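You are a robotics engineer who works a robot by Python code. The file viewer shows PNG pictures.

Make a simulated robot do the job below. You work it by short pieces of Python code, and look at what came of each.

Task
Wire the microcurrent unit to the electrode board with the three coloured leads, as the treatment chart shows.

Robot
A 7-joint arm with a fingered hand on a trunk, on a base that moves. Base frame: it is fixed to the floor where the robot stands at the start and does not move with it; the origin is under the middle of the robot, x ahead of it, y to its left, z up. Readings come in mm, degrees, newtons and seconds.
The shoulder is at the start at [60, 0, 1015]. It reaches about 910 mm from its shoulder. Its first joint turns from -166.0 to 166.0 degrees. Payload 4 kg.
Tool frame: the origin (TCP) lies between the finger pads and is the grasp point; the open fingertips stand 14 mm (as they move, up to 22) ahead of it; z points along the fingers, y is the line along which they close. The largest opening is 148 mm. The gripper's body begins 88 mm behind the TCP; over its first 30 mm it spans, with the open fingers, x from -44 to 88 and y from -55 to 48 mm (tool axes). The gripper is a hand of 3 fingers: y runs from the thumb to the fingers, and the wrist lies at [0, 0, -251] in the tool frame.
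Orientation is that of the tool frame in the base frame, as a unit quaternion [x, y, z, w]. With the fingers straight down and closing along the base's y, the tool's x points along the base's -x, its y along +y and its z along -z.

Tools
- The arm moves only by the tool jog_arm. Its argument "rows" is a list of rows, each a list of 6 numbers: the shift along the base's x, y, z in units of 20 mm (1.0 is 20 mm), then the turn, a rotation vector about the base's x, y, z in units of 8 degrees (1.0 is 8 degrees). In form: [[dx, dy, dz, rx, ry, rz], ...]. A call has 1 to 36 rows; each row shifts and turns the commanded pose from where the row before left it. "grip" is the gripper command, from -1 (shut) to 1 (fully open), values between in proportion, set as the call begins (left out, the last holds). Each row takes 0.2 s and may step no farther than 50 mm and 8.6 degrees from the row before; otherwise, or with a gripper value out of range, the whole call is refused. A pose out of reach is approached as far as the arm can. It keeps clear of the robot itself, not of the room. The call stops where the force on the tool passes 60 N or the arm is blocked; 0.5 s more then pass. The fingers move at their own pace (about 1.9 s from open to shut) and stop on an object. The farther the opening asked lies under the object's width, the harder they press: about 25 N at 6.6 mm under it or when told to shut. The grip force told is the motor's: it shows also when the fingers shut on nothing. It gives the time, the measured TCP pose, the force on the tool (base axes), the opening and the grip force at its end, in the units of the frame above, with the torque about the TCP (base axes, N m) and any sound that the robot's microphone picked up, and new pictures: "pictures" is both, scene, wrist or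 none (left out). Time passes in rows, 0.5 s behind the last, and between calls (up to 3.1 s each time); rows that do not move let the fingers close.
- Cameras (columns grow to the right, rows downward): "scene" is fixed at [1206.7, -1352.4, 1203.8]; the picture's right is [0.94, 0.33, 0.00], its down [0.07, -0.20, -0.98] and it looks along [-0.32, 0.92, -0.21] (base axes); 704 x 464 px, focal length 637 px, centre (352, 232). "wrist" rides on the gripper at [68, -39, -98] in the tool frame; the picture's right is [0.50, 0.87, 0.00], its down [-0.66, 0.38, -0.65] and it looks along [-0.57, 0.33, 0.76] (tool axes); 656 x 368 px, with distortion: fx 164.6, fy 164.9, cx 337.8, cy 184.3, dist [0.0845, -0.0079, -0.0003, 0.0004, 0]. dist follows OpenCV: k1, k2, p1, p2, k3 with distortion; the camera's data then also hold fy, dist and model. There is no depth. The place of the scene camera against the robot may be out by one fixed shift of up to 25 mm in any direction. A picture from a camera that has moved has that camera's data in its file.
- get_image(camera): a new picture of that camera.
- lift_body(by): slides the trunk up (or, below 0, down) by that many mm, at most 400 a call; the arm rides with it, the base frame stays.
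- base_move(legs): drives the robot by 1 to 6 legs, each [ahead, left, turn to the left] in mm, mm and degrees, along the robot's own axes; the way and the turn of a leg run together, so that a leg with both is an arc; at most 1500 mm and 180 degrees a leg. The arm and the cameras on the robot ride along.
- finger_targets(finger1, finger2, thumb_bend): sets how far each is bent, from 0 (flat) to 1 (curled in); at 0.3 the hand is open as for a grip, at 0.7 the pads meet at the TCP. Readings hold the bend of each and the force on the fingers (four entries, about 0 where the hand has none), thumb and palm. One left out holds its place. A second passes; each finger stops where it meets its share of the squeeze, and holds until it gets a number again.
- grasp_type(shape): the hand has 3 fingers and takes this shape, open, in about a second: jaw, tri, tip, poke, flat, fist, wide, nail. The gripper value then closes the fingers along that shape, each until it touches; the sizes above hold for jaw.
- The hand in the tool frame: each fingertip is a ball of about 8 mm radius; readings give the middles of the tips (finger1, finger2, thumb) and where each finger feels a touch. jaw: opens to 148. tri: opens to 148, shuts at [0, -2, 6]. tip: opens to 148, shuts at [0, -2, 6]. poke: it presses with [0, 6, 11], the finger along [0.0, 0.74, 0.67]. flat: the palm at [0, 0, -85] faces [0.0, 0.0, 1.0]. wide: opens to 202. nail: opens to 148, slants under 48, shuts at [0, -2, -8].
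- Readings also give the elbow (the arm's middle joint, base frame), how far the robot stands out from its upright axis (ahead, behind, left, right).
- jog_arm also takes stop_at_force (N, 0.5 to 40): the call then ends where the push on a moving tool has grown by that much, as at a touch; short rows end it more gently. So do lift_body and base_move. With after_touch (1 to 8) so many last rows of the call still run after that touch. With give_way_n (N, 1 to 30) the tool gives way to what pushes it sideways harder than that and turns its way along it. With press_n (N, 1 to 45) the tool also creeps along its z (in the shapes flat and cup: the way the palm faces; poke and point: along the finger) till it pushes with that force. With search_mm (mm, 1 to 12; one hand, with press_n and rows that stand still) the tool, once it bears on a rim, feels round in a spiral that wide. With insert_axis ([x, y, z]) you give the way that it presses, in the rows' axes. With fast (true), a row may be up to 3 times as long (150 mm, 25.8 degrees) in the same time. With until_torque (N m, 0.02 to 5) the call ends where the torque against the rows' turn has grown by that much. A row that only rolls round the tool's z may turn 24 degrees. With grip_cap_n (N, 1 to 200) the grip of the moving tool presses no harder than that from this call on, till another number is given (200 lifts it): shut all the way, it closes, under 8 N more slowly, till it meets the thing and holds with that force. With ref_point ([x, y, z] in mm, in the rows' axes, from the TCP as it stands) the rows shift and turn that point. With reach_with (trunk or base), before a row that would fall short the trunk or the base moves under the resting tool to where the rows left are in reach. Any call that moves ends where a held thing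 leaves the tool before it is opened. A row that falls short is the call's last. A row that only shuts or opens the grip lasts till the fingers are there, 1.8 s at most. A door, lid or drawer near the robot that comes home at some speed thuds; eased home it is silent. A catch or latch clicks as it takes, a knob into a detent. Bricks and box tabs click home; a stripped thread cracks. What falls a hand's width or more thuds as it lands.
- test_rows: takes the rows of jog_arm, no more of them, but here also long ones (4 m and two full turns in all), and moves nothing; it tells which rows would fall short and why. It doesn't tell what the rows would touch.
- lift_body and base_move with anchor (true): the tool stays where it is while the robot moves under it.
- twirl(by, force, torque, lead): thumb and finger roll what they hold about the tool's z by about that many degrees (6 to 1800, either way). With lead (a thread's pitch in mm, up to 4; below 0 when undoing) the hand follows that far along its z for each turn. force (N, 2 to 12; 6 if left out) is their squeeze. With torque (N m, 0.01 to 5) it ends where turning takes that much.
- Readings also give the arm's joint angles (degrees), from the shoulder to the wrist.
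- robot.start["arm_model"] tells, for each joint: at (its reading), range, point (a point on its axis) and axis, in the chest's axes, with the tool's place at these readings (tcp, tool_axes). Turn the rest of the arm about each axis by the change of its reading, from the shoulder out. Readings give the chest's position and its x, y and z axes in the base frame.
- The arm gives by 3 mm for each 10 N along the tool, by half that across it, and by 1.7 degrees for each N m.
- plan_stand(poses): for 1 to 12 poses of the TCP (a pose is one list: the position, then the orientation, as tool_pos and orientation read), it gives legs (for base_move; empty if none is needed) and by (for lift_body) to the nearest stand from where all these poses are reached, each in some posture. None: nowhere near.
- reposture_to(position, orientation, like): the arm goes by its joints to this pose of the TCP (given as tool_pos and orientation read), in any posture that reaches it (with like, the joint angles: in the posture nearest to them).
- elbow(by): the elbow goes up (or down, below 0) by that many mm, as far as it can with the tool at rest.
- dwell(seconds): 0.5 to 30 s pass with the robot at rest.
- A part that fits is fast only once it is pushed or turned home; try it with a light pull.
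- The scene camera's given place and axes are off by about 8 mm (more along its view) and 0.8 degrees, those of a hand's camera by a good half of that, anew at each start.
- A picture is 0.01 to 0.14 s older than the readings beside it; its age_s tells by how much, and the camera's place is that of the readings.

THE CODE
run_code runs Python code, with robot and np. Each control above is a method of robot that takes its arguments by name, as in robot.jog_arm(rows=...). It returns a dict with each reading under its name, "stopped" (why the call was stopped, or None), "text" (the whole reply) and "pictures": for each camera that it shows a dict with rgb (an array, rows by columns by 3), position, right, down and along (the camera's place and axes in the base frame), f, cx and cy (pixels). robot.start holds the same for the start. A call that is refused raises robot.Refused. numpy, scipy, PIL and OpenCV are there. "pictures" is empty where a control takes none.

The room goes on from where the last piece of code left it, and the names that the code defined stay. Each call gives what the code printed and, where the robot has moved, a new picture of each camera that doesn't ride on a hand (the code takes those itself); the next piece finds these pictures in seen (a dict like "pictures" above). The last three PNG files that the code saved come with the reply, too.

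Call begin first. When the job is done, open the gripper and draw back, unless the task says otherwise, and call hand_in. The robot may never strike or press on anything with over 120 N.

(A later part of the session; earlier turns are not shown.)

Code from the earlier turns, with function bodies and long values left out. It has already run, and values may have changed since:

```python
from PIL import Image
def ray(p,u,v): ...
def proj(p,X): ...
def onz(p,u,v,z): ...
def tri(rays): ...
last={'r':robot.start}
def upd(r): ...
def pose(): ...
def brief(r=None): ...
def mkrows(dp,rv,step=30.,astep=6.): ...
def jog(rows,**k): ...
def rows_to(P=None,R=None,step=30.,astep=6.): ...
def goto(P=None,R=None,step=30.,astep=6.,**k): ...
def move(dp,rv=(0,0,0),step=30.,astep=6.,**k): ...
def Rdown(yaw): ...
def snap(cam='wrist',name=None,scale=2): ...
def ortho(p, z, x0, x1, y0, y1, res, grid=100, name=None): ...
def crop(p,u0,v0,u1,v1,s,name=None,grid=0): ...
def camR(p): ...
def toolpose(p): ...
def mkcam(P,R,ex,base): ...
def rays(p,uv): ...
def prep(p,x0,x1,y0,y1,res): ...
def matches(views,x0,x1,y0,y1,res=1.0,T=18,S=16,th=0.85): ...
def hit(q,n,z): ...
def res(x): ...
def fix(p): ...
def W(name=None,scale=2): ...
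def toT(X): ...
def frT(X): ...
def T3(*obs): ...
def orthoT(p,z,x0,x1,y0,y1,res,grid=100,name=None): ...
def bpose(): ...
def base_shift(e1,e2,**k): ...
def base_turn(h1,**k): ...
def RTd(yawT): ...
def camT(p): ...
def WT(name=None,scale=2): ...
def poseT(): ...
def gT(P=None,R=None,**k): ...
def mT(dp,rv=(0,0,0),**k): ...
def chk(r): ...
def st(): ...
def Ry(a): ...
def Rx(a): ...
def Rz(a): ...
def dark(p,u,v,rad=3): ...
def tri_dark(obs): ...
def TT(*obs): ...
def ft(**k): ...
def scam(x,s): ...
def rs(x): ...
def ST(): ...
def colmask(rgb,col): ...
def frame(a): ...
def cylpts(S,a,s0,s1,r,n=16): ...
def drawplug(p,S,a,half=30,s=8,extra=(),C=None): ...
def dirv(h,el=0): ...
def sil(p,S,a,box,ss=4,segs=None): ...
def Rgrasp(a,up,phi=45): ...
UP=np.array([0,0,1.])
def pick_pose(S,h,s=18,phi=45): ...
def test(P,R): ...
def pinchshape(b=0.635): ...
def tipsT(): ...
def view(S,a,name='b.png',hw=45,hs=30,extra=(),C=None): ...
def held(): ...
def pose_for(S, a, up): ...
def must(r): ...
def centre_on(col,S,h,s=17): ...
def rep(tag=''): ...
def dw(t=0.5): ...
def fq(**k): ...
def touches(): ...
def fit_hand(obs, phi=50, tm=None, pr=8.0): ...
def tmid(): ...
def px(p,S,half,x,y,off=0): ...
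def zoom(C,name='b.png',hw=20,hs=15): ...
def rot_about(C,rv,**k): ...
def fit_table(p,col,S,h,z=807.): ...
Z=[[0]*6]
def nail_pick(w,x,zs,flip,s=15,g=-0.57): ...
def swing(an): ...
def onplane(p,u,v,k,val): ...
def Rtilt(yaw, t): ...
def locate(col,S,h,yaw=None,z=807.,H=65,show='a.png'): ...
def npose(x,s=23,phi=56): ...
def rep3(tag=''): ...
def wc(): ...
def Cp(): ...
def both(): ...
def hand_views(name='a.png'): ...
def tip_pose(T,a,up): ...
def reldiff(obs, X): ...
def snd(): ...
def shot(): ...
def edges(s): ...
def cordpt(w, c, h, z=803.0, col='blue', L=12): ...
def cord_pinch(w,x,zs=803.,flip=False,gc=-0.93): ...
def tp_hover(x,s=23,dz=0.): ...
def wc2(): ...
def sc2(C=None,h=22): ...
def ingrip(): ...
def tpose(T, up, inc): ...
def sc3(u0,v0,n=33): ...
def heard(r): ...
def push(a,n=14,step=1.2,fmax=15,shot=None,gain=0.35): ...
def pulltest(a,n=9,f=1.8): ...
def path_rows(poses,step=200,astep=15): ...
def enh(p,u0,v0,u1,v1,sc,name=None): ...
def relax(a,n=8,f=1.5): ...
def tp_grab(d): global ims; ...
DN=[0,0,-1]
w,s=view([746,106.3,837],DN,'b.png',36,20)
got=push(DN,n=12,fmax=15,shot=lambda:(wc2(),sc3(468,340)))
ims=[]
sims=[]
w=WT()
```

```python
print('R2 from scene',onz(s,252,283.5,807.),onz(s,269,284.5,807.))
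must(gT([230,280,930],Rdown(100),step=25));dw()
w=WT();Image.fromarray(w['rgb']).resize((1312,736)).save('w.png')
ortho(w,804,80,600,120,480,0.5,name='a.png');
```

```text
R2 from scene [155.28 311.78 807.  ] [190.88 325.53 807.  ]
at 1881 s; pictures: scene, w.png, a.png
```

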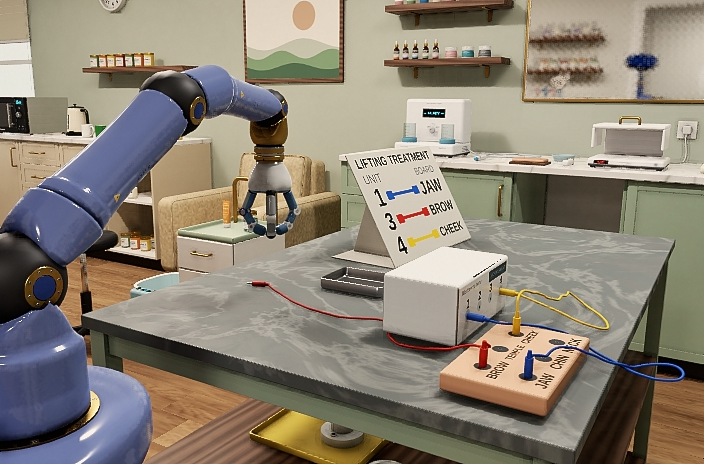

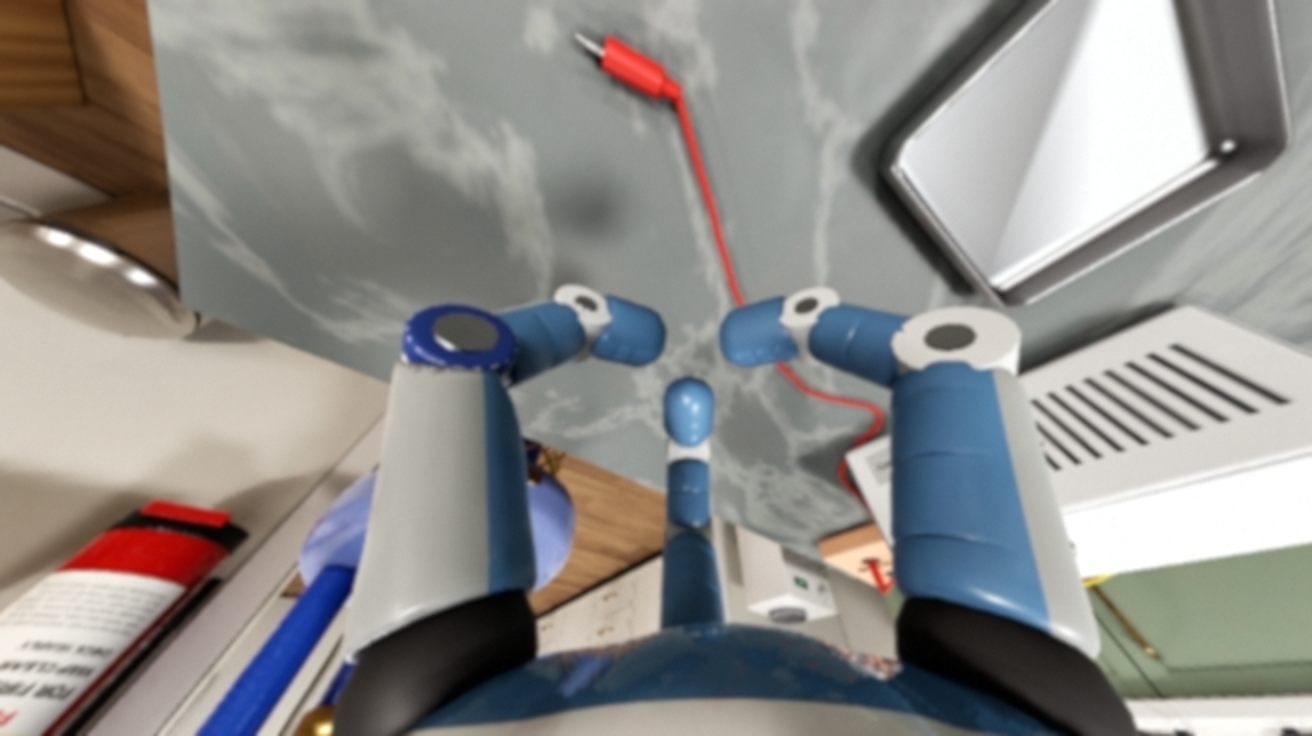

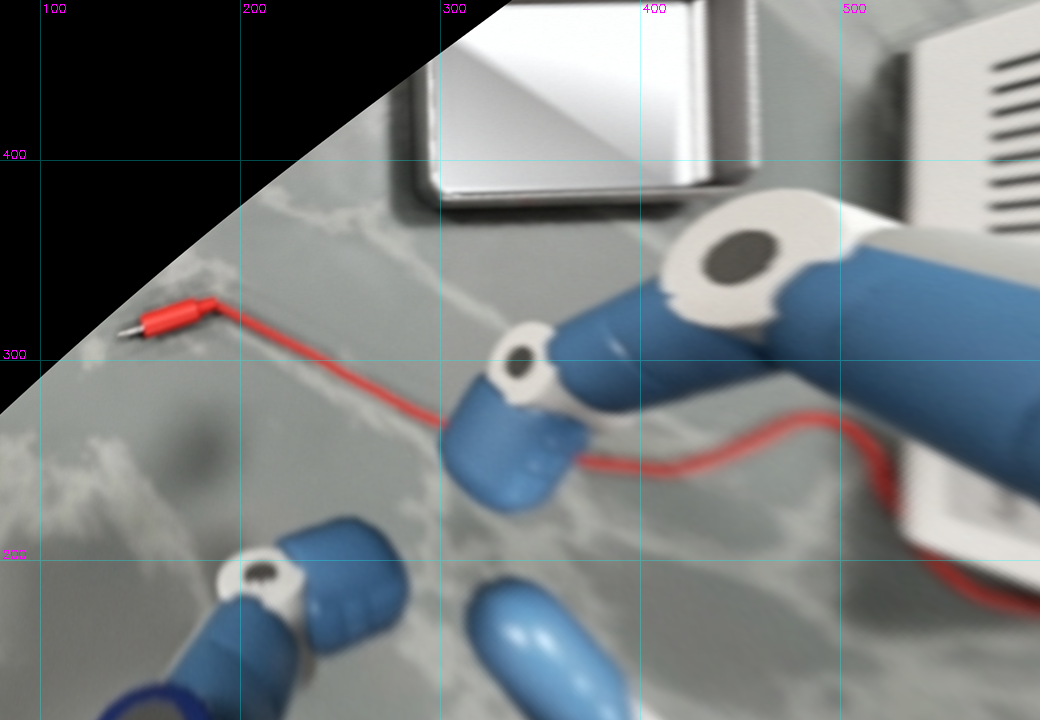

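```python
r=base_shift(250,-368);st()
must(gT([190,290,900],Rdown(108),step=20))
x=locate('red',(152,317),198,yaw=108)
print(last['r']['joint angles'])
for fl in (0,180): test(np.array([x[0],x[1],812.])-dirv(x[2])*14,Rdown(x[2]+fl))
```

```text
base (array([ 249.62, -369.94]), np.float64(89.68994856988962)) None [736.0, 334.0, 323.0, 307.0]
P [152.94 280.68 931.6 ] z [-0.  0. -1.] F [ 0.28 -0.35  0.  ] w 22.5 gf 0.0 J [-3.0, 48.1, 14.9, 51.1, -11.0, 81.9, 94.4]
plug [151.52 318.06 195.95]
[-3.5, 61.3, 14.8, 36.1, -12.8, 83.9, 83.7]
every row is in reach
fingertips at the last pose, as now bent (base frame): [[496.0, -102.0, 823.0], [683.0, -90.0, 823.0], [600.0, -259.0, 826.0]]
every row is in reach
fingertips at the last pose, as now bent (base frame): [[689.0, -197.0, 823.0], [502.0, -210.0, 823.0], [585.0, -41.0, 826.0]]
at 1886 s; pictures: scene, a.png
```

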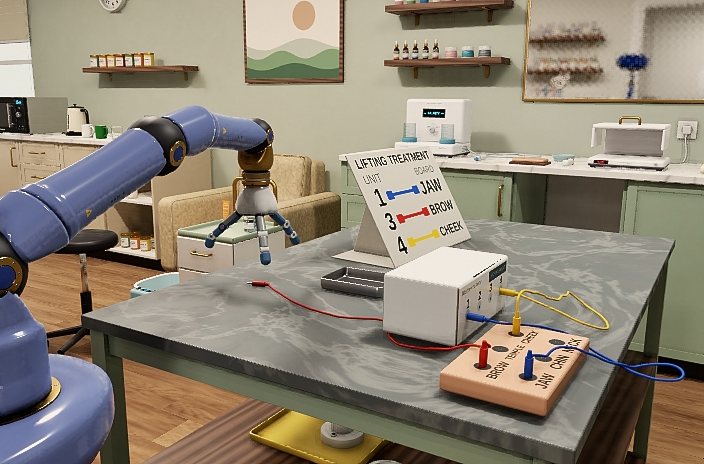

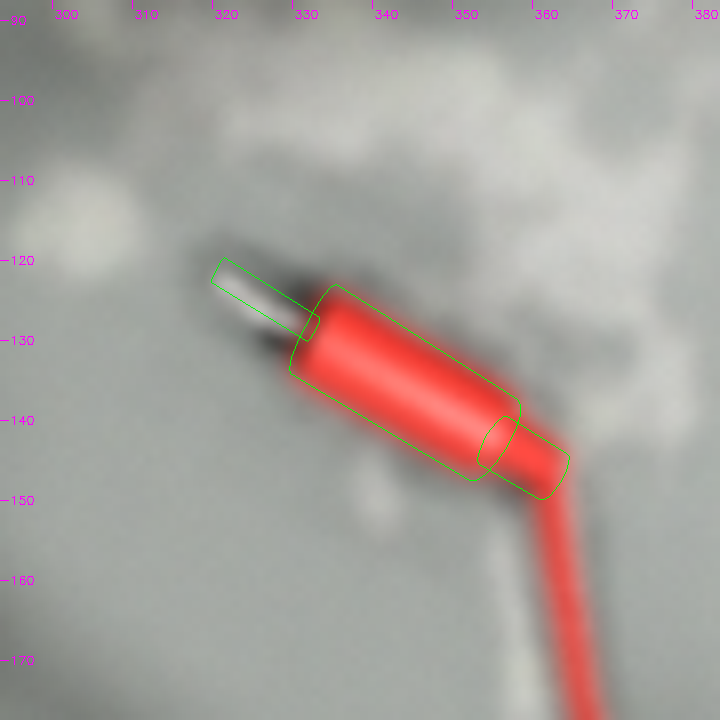

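```python
upd(robot.grasp_type(shape='nail'));jog(Z*10,grip=-0.57,grip_cap_n=5)
must(gT(np.array([x[0],x[1],850.])-dirv(x[2])*14,Rdown(x[2]),step=10,astep=6));dw()
w=WT();Image.fromarray(drawplug(w,[x[0],x[1],807],dirv(x[2]),45,8)).save('b.png')
nail_pick(w,x,803.,False,s=14)
must(mT([0,0,8],step=4));dw(0.5);rep3('lift')
w=WT();Image.fromarray(crop(w,270,120,410,240,6,None,10)).save('a.png')
```

```text
hover P [162.85 327.36 817.  ] F [-0.15  0.14 -0.22] tips [[21.2, 11.9, -8.3], [-20.3, 11.1, -8.4]] tipz [825.15 825.41] ff [0.0, 0.1, 0.0] []
   ! stopped in row 13: the force on the tool changed by as much as was asked; the commanded pose now lies on the row's line, as far along as the tool got
touch P [161.9  326.54 799.4 ] F [-0.04 -0.31 -0.2 ] tips [[21.2, 11.9, -8.3], [-20.1, 11.6, -8.4]] tipz [807.55 807.8 ] ff [0.4, 0.3, 0.1] ['touch: [[16.6, 11.4, 0.1], -, -]']
press P [162.06 326.27 799.1 ] F [-0.14  0.02  2.  ] tips [[21.2, 11.9, -8.3], [-20.1, 11.6, -8.4]] tipz [807.25 807.5 ] ff [0.9, 0.5, 0.1] ['touch: [[16.7, 10.7, 0.2], [-15.5, 12.5, 0.0], [1.2, -22.9, -0.7]]']
shut P [162.97 326.77 797.8 ] F [ 0.01 -0.33  2.6 ] tips [[12.0, 7.0, -10.5], [-12.2, 8.1, -10.0]] tipz [808.21 807.8 ] ff [2.2, 2.0, 0.1] ['touch: [[11.9, 0.6, -8.2], [-12.1, 1.5, -8.0], [-0.3, -13.4, -5.7]]']
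[[12.0, 7.0, -10.5], [-12.2, 8.1, -10.0], [0.3, -15.7, -9.1]] 17.5
lift z 805.3999999999999 F [ 0.25  0.2  -0.19] tips [[11.1, 6.9, -10.5], [-9.8, 6.9, -9.5], [0.2, -16.9, -8.3]] ff [1.9, 1.7, 0.1] 3.5 touch [[10.4, 1.2, -6.8], [-10.1, 0.3, -6.8], [-0.6, -11.4, -5.6]] w 15.0 5.3
at 1904 s; pictures: scene, b.png, a.png
```

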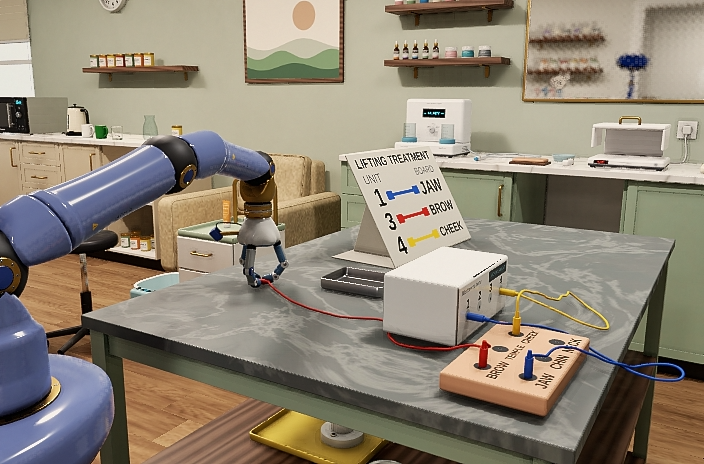

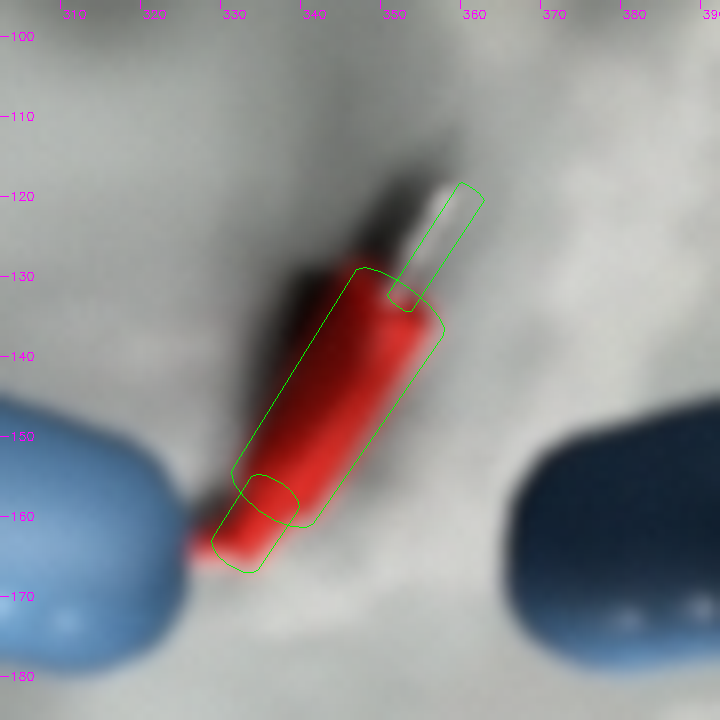

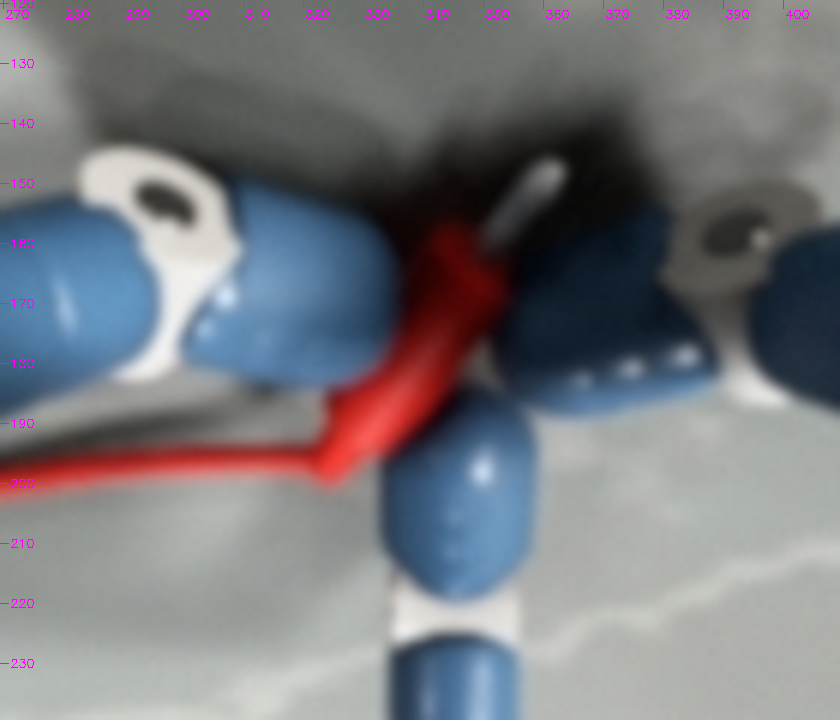

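```python
must(gT([190,235,808],Rdown(180),step=6,astep=3));dw(0.5);rep3('moved')
w=WT();Image.fromarray(w['rgb']).resize((1312,736)).save('w.png')
mT([0,0,-14],step=1,stop_at_force=1.5);rep3('down')
jog(Z*8,grip=-0.55);rep3('open')
must(mT([0,0,45],step=6));dw()
w=WT();ortho(w,804,80,600,100,400,0.5,name='a.png');
```

```text
moved z 808.9999999999999 F [ 0.09 -0.32 -0.44] tips [[9.5, 6.9, -9.9], [-9.9, 6.5, -8.7], [0.5, -16.3, -7.5]] ff [2.2, 2.5, 0.1] 4.1 touch [[8.6, 0.9, -6.4], [-9.1, -0.2, -6.7], [-0.2, -11.6, -7.0]] w 13.7 5.4
   ! stopped in row 11: the force on the tool changed by as much as was asked; the commanded pose now lies on the row's line, as far along as the tool got
down z 800.0999999999999 F [0.08 0.12 0.1 ] tips [[9.5, 6.9, -9.9], [-9.0, 6.9, -10.4], [0.5, -16.3, -7.5]] ff [2.4, 3.0, 0.0] 5.0 touch [[8.7, 0.8, -7.1], [-9.7, 1.1, -7.1], [0.2, -11.6, -7.0]] w 13.8 4.6
open z 799.8999999999999 F [0.1  0.06 0.45] tips [[21.4, 13.2, -7.6], [-21.6, 11.9, -7.9], [-0.1, -25.1, -7.9]] ff [0.0, 0.2, 0.1] 0.1 touch None w 33.6 0.1
at 1916 s; pictures: scene, w.png, a.png
```

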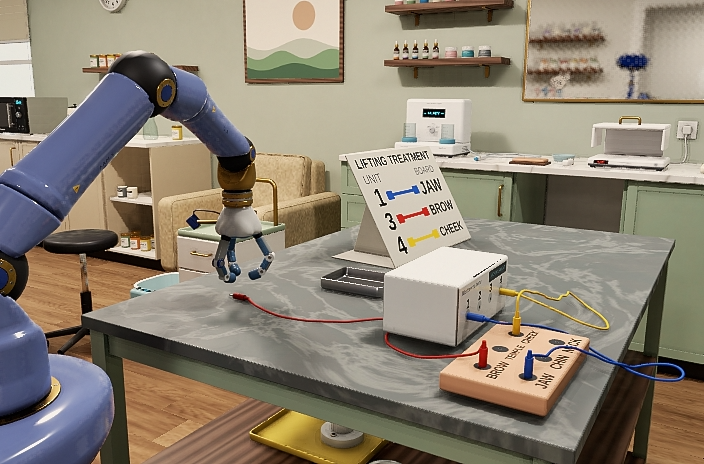

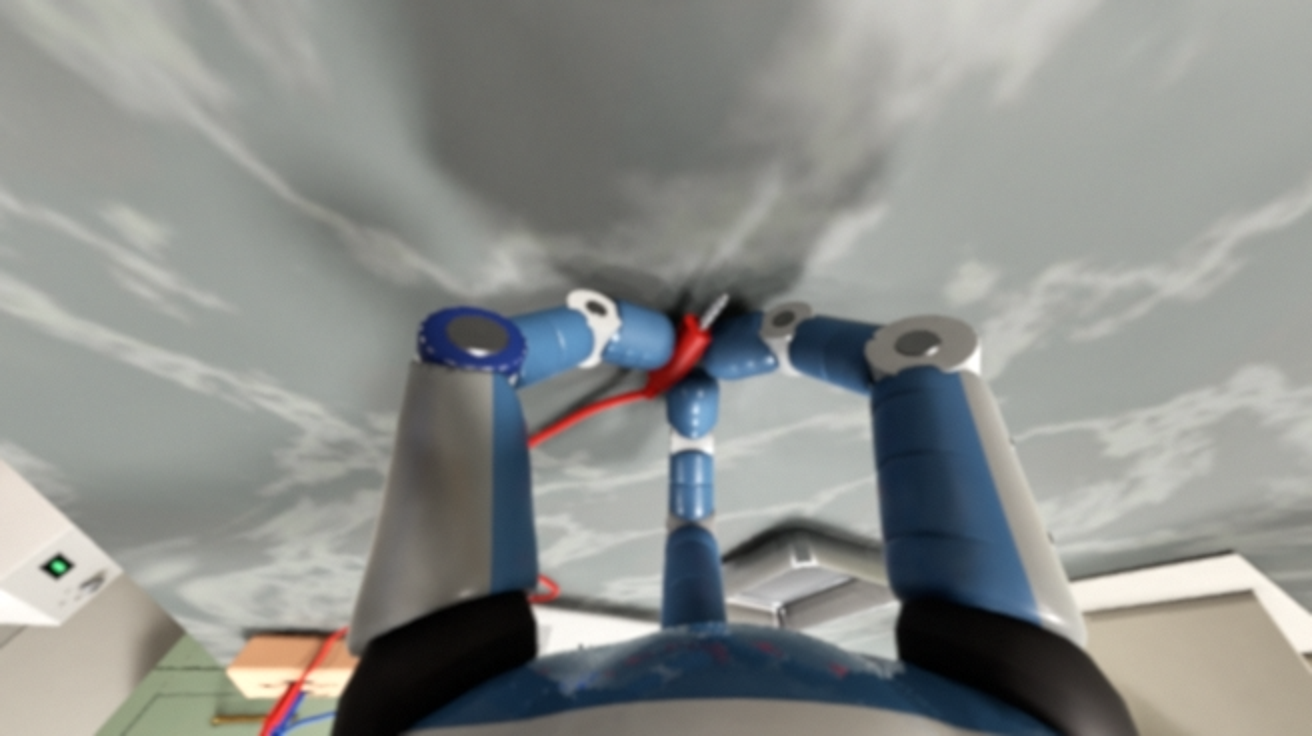

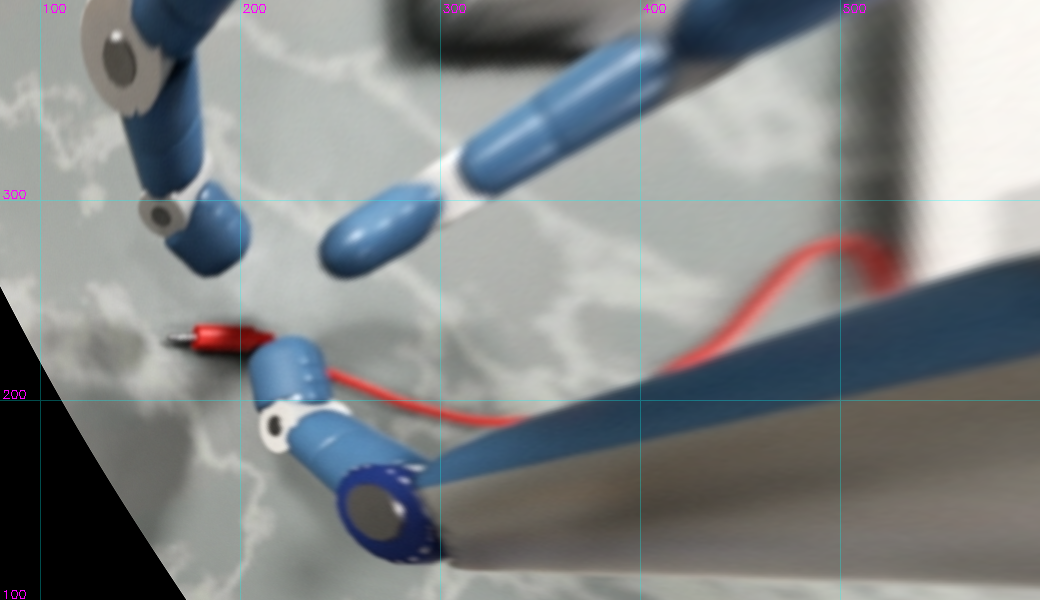

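```python
must(mT([0,0,40],step=10))
r=base_shift(340,-372,anchor=True)
must(gT([200,231,890],Rdown(90),step=10,astep=6))
x=locate('red',(177,231),180,yaw=90)
w,d=tp_hover(x,s=20)
```

```text
base (array([ 342.84, -371.8 ]), np.float64(89.59672216582884)) None [654.0, 334.0, 318.0, 325.0]
plug [176.29 230.57 177.58]
P [185.38 229.51 824.  ] z [-0.56  0.02 -0.83] F [-0.28 -0.05  0.07] w 23.7 gf 0.0 J [10.6, 46.3, 19.5, 84.4, 26.1, 51.3, 78.6]
d [ -0.62   0.28 -19.72]
at 1936 s; pictures: scene, a.png, b.png
```

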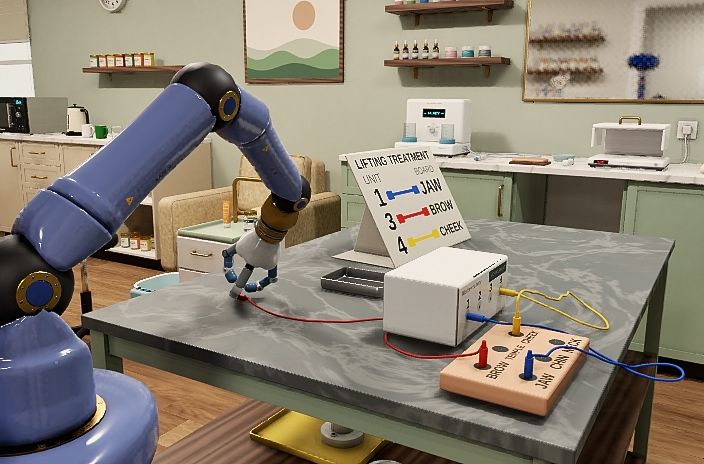

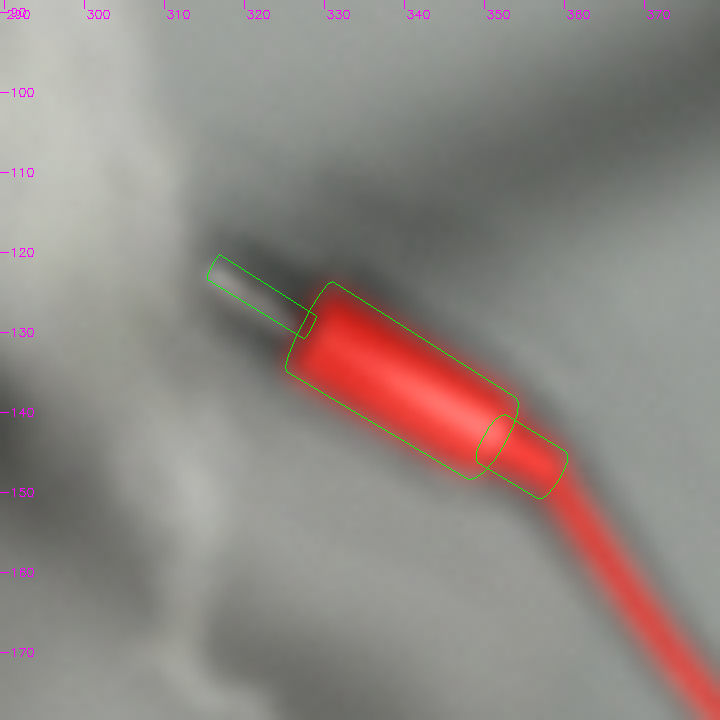

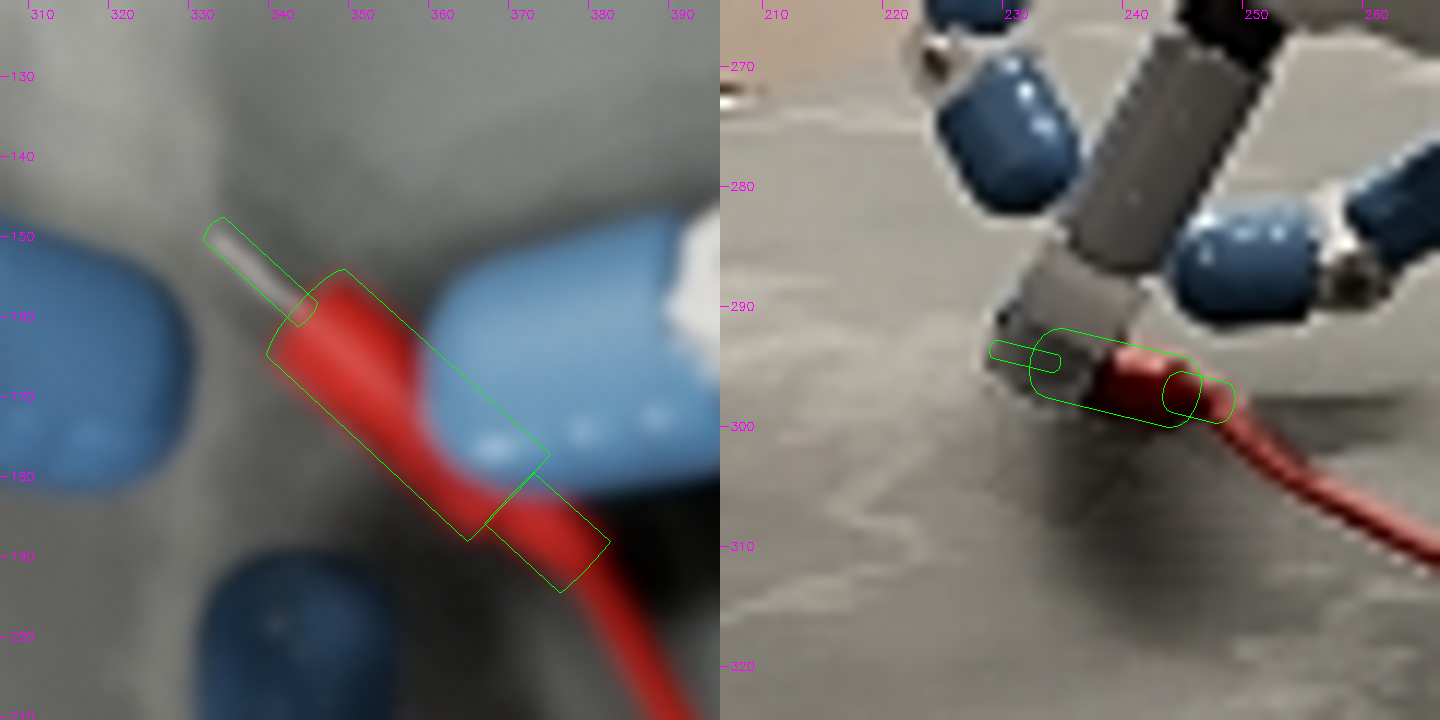

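```python
tp_grab([d[0],d[1]])
w,s=hand_views('b.png')
```

```text
! stopped in row 18: the force on the tool changed by as much as was asked; the commanded pose now lies on the row's line, as far along as the tool got
touch z 807.3999999999999 F [0.71 0.05 0.9 ] tips [[17.2, 9.9, -7.6], [-17.0, 9.3, -8.1], [0.7, -20.2, -8.0]] ff [0.9, 0.1, 0.0] 0.0 touch [[34.9, 25.2, -6.3], None, None] w 24.2 0.0
press z 806.8999999999999 F [ 0.14 -0.22  1.73] tips [[14.1, 9.0, -8.6], [-15.2, 7.7, -7.6], [-0.3, -16.0, -7.3]] ff [1.4, 1.1, 0.0] 0.1 touch [[32.0, 23.7, -7.3], [-32.7, 23.8, -6.8], None] w 16.5 0.1
-0.86 z 807.6999999999999 F [ 0.17 -0.2   0.66] tips [[10.9, 4.2, -8.8], [-12.1, 5.2, -8.9], [0.4, -11.5, -11.3]] ff [5.6, 5.8, 0.0] 2.6 touch [[4.8, 6.2, -2.7], [-6.3, 6.2, -3.0], [0.9, -4.8, -3.5]] w 12.2 6.6
-0.93 z 807.7999999999998 F [-0.1  -0.06  1.33] tips [[10.9, 4.2, -8.8], [-12.1, 5.2, -8.9], [0.4, -11.5, -11.3]] ff [6.6, 6.3, 0.0] 2.9 touch [[5.2, 5.6, -2.0], [-6.2, 6.6, -3.6], [0.2, -4.9, -3.8]] w 12.0 7.7
lift z 821.8999999999999 F [-0.34  0.13 -0.5 ] tips [[10.9, 4.2, -8.8], [-11.9, 5.9, -9.2], [-0.1, -11.0, -9.9]] ff [7.8, 7.6, 0.0] 0.6 touch [[4.8, 7.0, -2.7], [-5.6, 6.9, -3.3], [-0.3, -6.2, -3.3]] w 12.3 7.9
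11 z 821.5999999999999 F [ 0.    0.14 -0.16] tips [[12.0, 6.0, -8.9], [-11.9, 5.9, -9.2], [-0.2, -10.3, -10.4]] ff [10.1, 10.7, 0.0] 2.6 touch [[5.4, 7.2, -4.0], [-6.2, 7.2, -3.9], [-0.8, -6.1, -3.2]] w 11.6 11.1
up z 836.6999999999999 F [1.1  0.13 0.3 ] tips [[12.0, 6.0, -8.9], [-11.9, 5.9, -9.2], [-0.2, -11.2, -9.8]] ff [10.2, 10.8, 0.0] 2.3 touch [[5.6, 6.8, -4.4], [-3.9, 7.4, -4.2], [-0.1, -5.7, -3.1]] w 11.8 11.1
at 1950 s; pictures: scene, a.png, b.png
```

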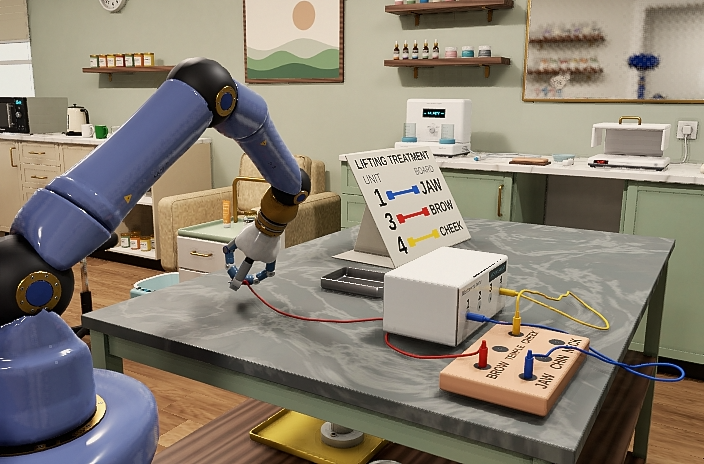

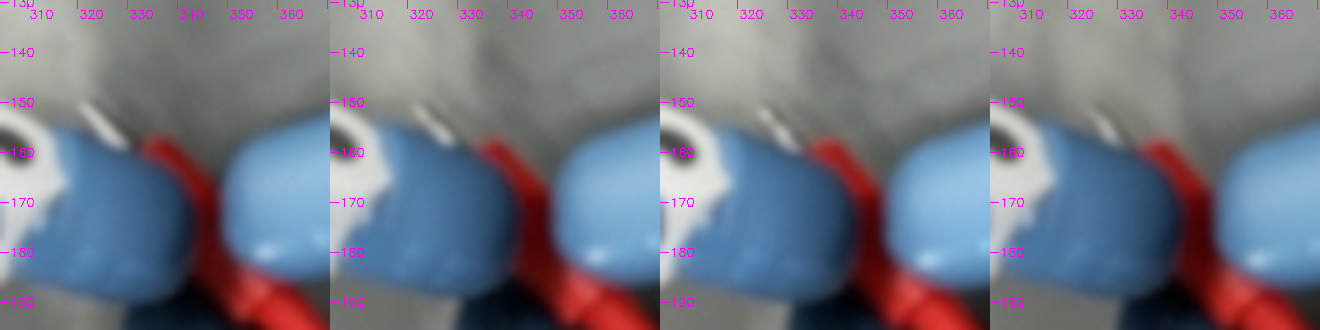

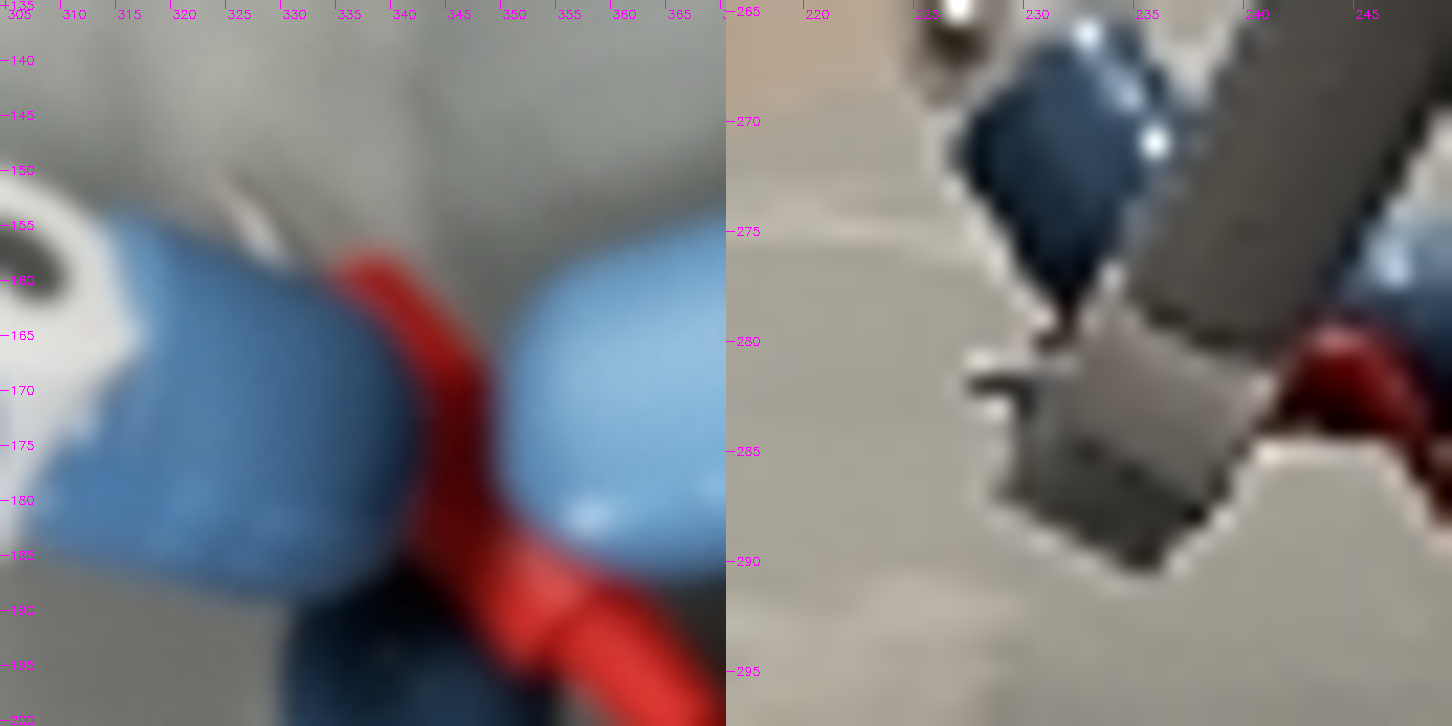

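```python
ims=[]
Rc=Rgrasp(dirv(180),UP,52)
for P in ([240,200,865],[330,160,895],[430,130,910]):
    must(gT(P,Rc,step=5,astep=1.5));dw(0.5);rep3();wc2()
    if last['r']['grip_width']<5.5: print('narrow!');break
st()
Image.fromarray(np.hstack(ims)).save('a.png')
w=WT();Image.fromarray(w['rgb']).resize((1312,736)).save('w.png')
```

```text
z 863.3999999999999 F [-0.08 -0.2  -0.09] tips [[12.3, 6.5, -10.6], [-11.7, 6.5, -9.4], [0.3, -9.9, -11.6]] ff [10.1, 10.1, 0.1] 1.5 touch [[4.6, 7.2, -4.9], [-4.7, 7.0, -5.5], [-0.2, -5.1, -4.3]] w 12.2 10.7
 z 896.1999999999999 F [-0.59 -0.1  -0.35] tips [[12.3, 6.5, -10.6], [-11.7, 6.5, -9.4], [0.2, -9.9, -10.2]] ff [10.7, 10.6, 0.0] 1.7 touch [[5.6, 6.7, -4.8], [-5.8, 6.4, -5.1], [0.3, -5.1, -3.0]] w 11.4 11.0
 z 910.6999999999999 F [-0.15  0.05  0.14] tips [[12.0, 3.4, -8.0], [-11.6, 3.9, -7.4], [-0.3, -6.1, -12.0]] ff [10.5, 9.6, 0.0] 5.2 touch [[5.5, 4.1, -2.8], [-4.9, 5.7, -3.4], [-0.3, -0.8, -6.6]] w 6.9 11.1
P [429.38 129.65 910.7 ] z [-0.62  0.   -0.79] F [-0.15  0.05  0.14] w 6.9 gf 11.1 J [40.5, 33.9, 17.2, 90.6, 25.5, 75.7, 54.4]
   > touch: [[5.5, 4.1, -2.8], [-4.9, 5.7, -3.4], [-0.3, -0.8, -6.6]]
at 1964 s; pictures: scene, a.png, w.png
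```

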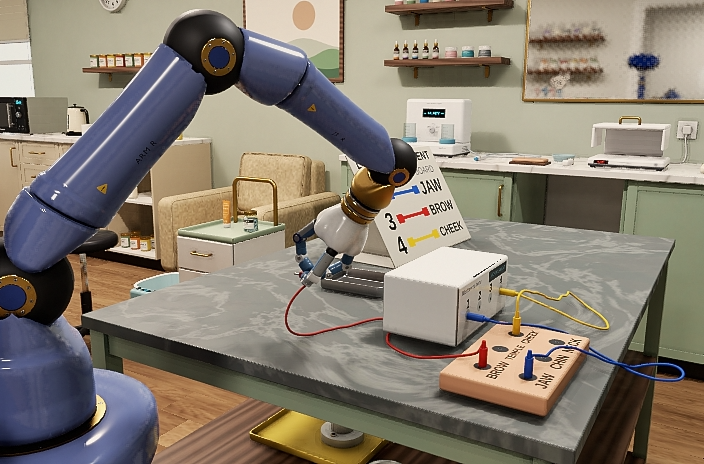

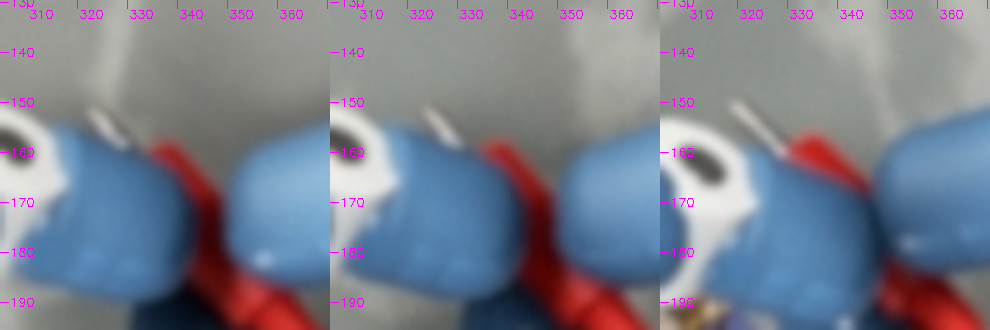

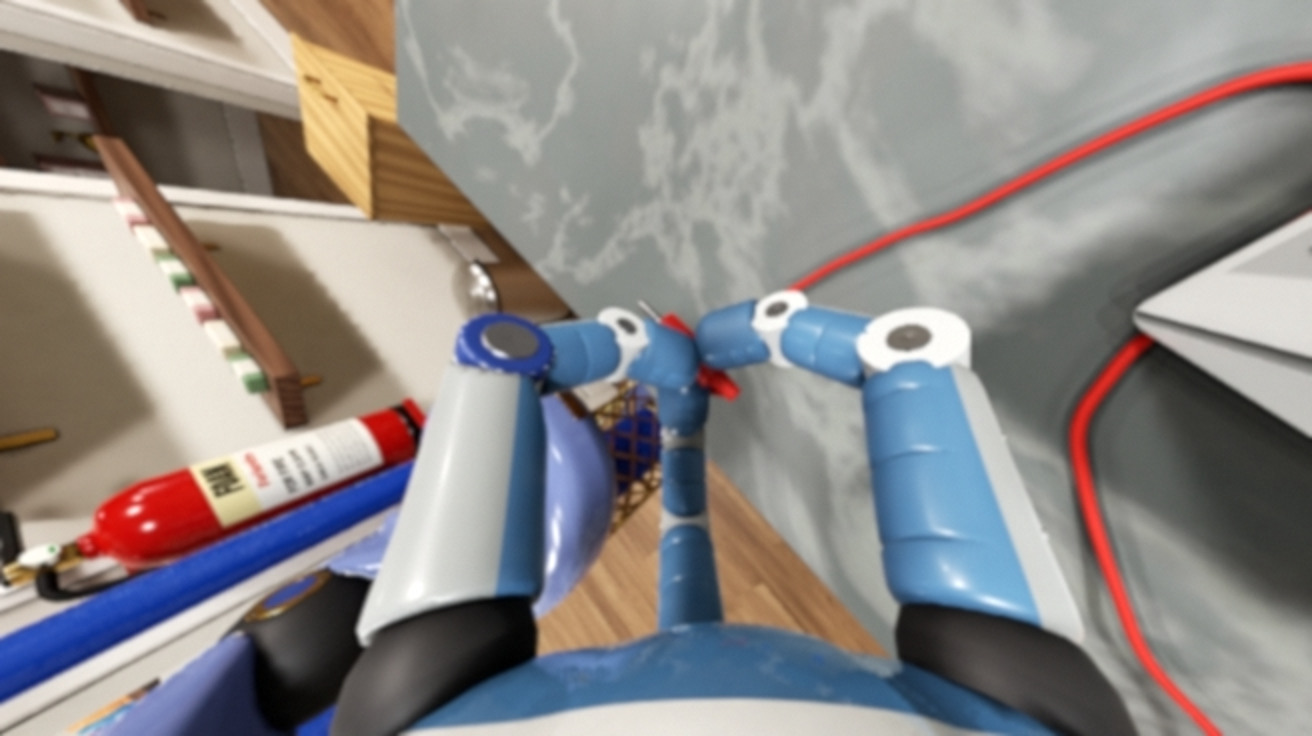

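```python
ims=[]
r=base_shift(650,-400,anchor=True);dw(0.5);rep3();wc2()
for P in ([510,120,915],[590,115,920]):
    must(gT(P,Rc,step=4,astep=1.5));dw(0.5);rep3();wc2()
    if last['r']['grip_width']<5.5: print('narrow!');break
st()
Image.fromarray(np.hstack(ims)).save('a.png')
w=WT();Image.fromarray(w['rgb']).resize((1312,736)).save('w.png')
```

```text
base (array([ 647.28, -399.61]), np.float64(89.60231790633357)) None [623.0, 321.0, 318.0, 322.0]
 z 910.5999999999999 F [-0.08  0.05  0.28] tips [[10.7, 3.0, -8.2], [-11.6, 3.9, -7.4], [-0.6, -4.9, -13.0]] ff [11.6, 11.3, 0.1] 0.0 touch [[4.3, 4.6, -3.7], [-5.0, 3.6, -3.7], None] w 5.7 10.8
 z 914.1999999999999 F [ 0.08 -0.1   0.14] tips [[10.7, 3.0, -8.2], [-11.6, 3.9, -7.4], [-0.6, -4.9, -13.0]] ff [11.8, 10.7, 0.0] 0.0 touch [[5.0, 3.6, -4.0], [-5.3, 3.8, -4.0], None] w 5.6 11.0
 z 920.8999999999999 F [ 0.34 -0.01 -0.29] tips [[10.7, 3.0, -8.2], [-11.7, 3.0, -8.0], [-0.6, -4.9, -13.0]] ff [10.2, 10.1, 0.0] 5.2 touch [[5.1, 4.2, -3.5], [-5.0, 3.6, -3.7], [-0.5, -0.5, -8.2]] w 5.7 11.3
P [590.2  117.11 920.9 ] z [-0.62 -0.01 -0.79] F [ 0.34 -0.01 -0.29] w 5.7 gf 11.3 J [27.9, 28.1, 21.2, 98.8, 30.6, 65.2, 65.3]
   > touch: [[5.1, 4.2, -3.5], [-5.0, 3.6, -3.7], [-0.5, -0.5, -8.2]]
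at 1981 s; pictures: scene, a.png, w.png
```

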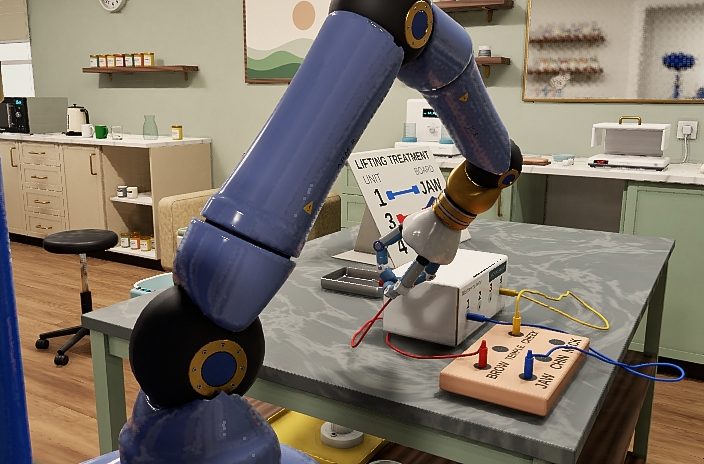

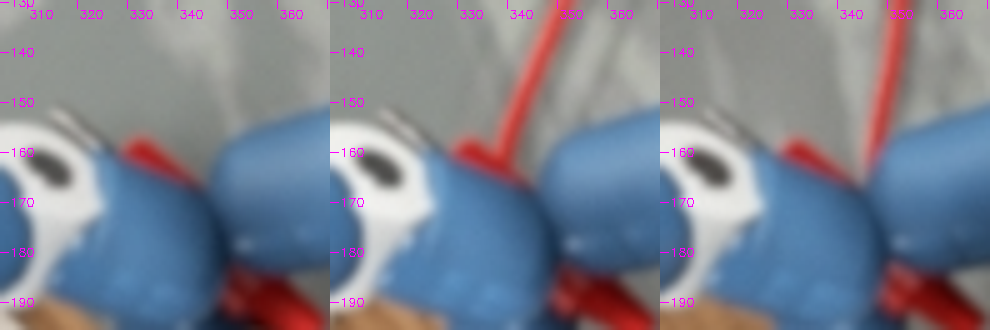

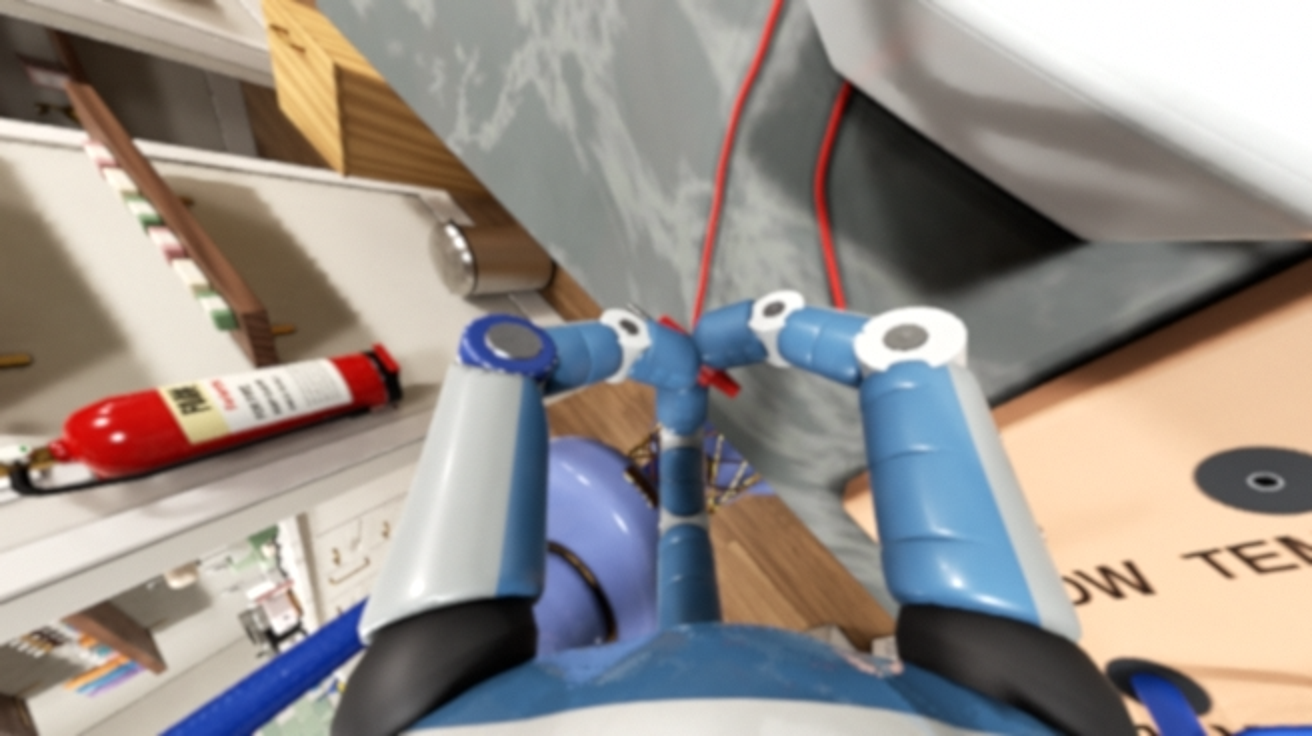

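```python
ims=[]
for P,h in (([610,120,945],140),([655,150,955],105),([660,230,950],105)):
    must(gT(P,Rgrasp(dirv(h),UP,56),step=4,astep=2.5));dw(0.5);rep3();wc2()
    if last['r']['grip_width']<3.5: print('narrow!');break
st()
Image.fromarray(np.hstack(ims)).save('a.png')
w=WT();Image.fromarray(w['rgb']).resize((1312,736)).save('w.png')
```

```text
z 945.3999999999999 F [-0.7  -0.35 -0.3 ] tips [[10.7, 3.0, -8.2], [-11.7, 3.0, -8.0], [-0.6, -4.9, -13.0]] ff [9.9, 9.7, 0.0] 4.7 touch [[6.0, 2.2, -3.9], [-4.9, 3.4, -3.8], [-0.3, -1.5, -8.0]] w 5.7 11.0
 z 955.2999999999998 F [ 0.07 -0.31 -0.31] tips [[10.7, 3.0, -8.2], [-10.6, 4.3, -7.4], [-0.6, -4.9, -13.0]] ff [10.5, 10.6, 0.0] 6.7 touch [[5.1, 3.9, -3.0], [-5.0, 3.3, -3.5], [0.3, -0.5, -8.6]] w 4.9 11.1
 z 946.7999999999998 F [ 0.27  0.23 -0.32] tips [[10.7, 3.0, -8.2], [-10.6, 4.3, -7.4], [-0.6, -4.9, -13.0]] ff [10.4, 10.6, 0.1] 6.7 touch [[5.8, 4.5, -2.8], [-4.7, 4.2, -4.6], [-0.2, 0.0, -7.6]] w 4.8 11.3
P [660.79 230.37 946.8 ] z [-0.15  0.54 -0.83] F [ 0.27  0.23 -0.32] w 4.8 gf 11.3 J [11.5, 19.5, 6.5, 103.1, 21.8, 27.2, 141.7]
   > touch: [[5.8, 4.5, -2.8], [-4.7, 4.2, -4.6], [-0.2, 0.0, -7.6]]
at 1994 s; pictures: scene, a.png, w.png
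```

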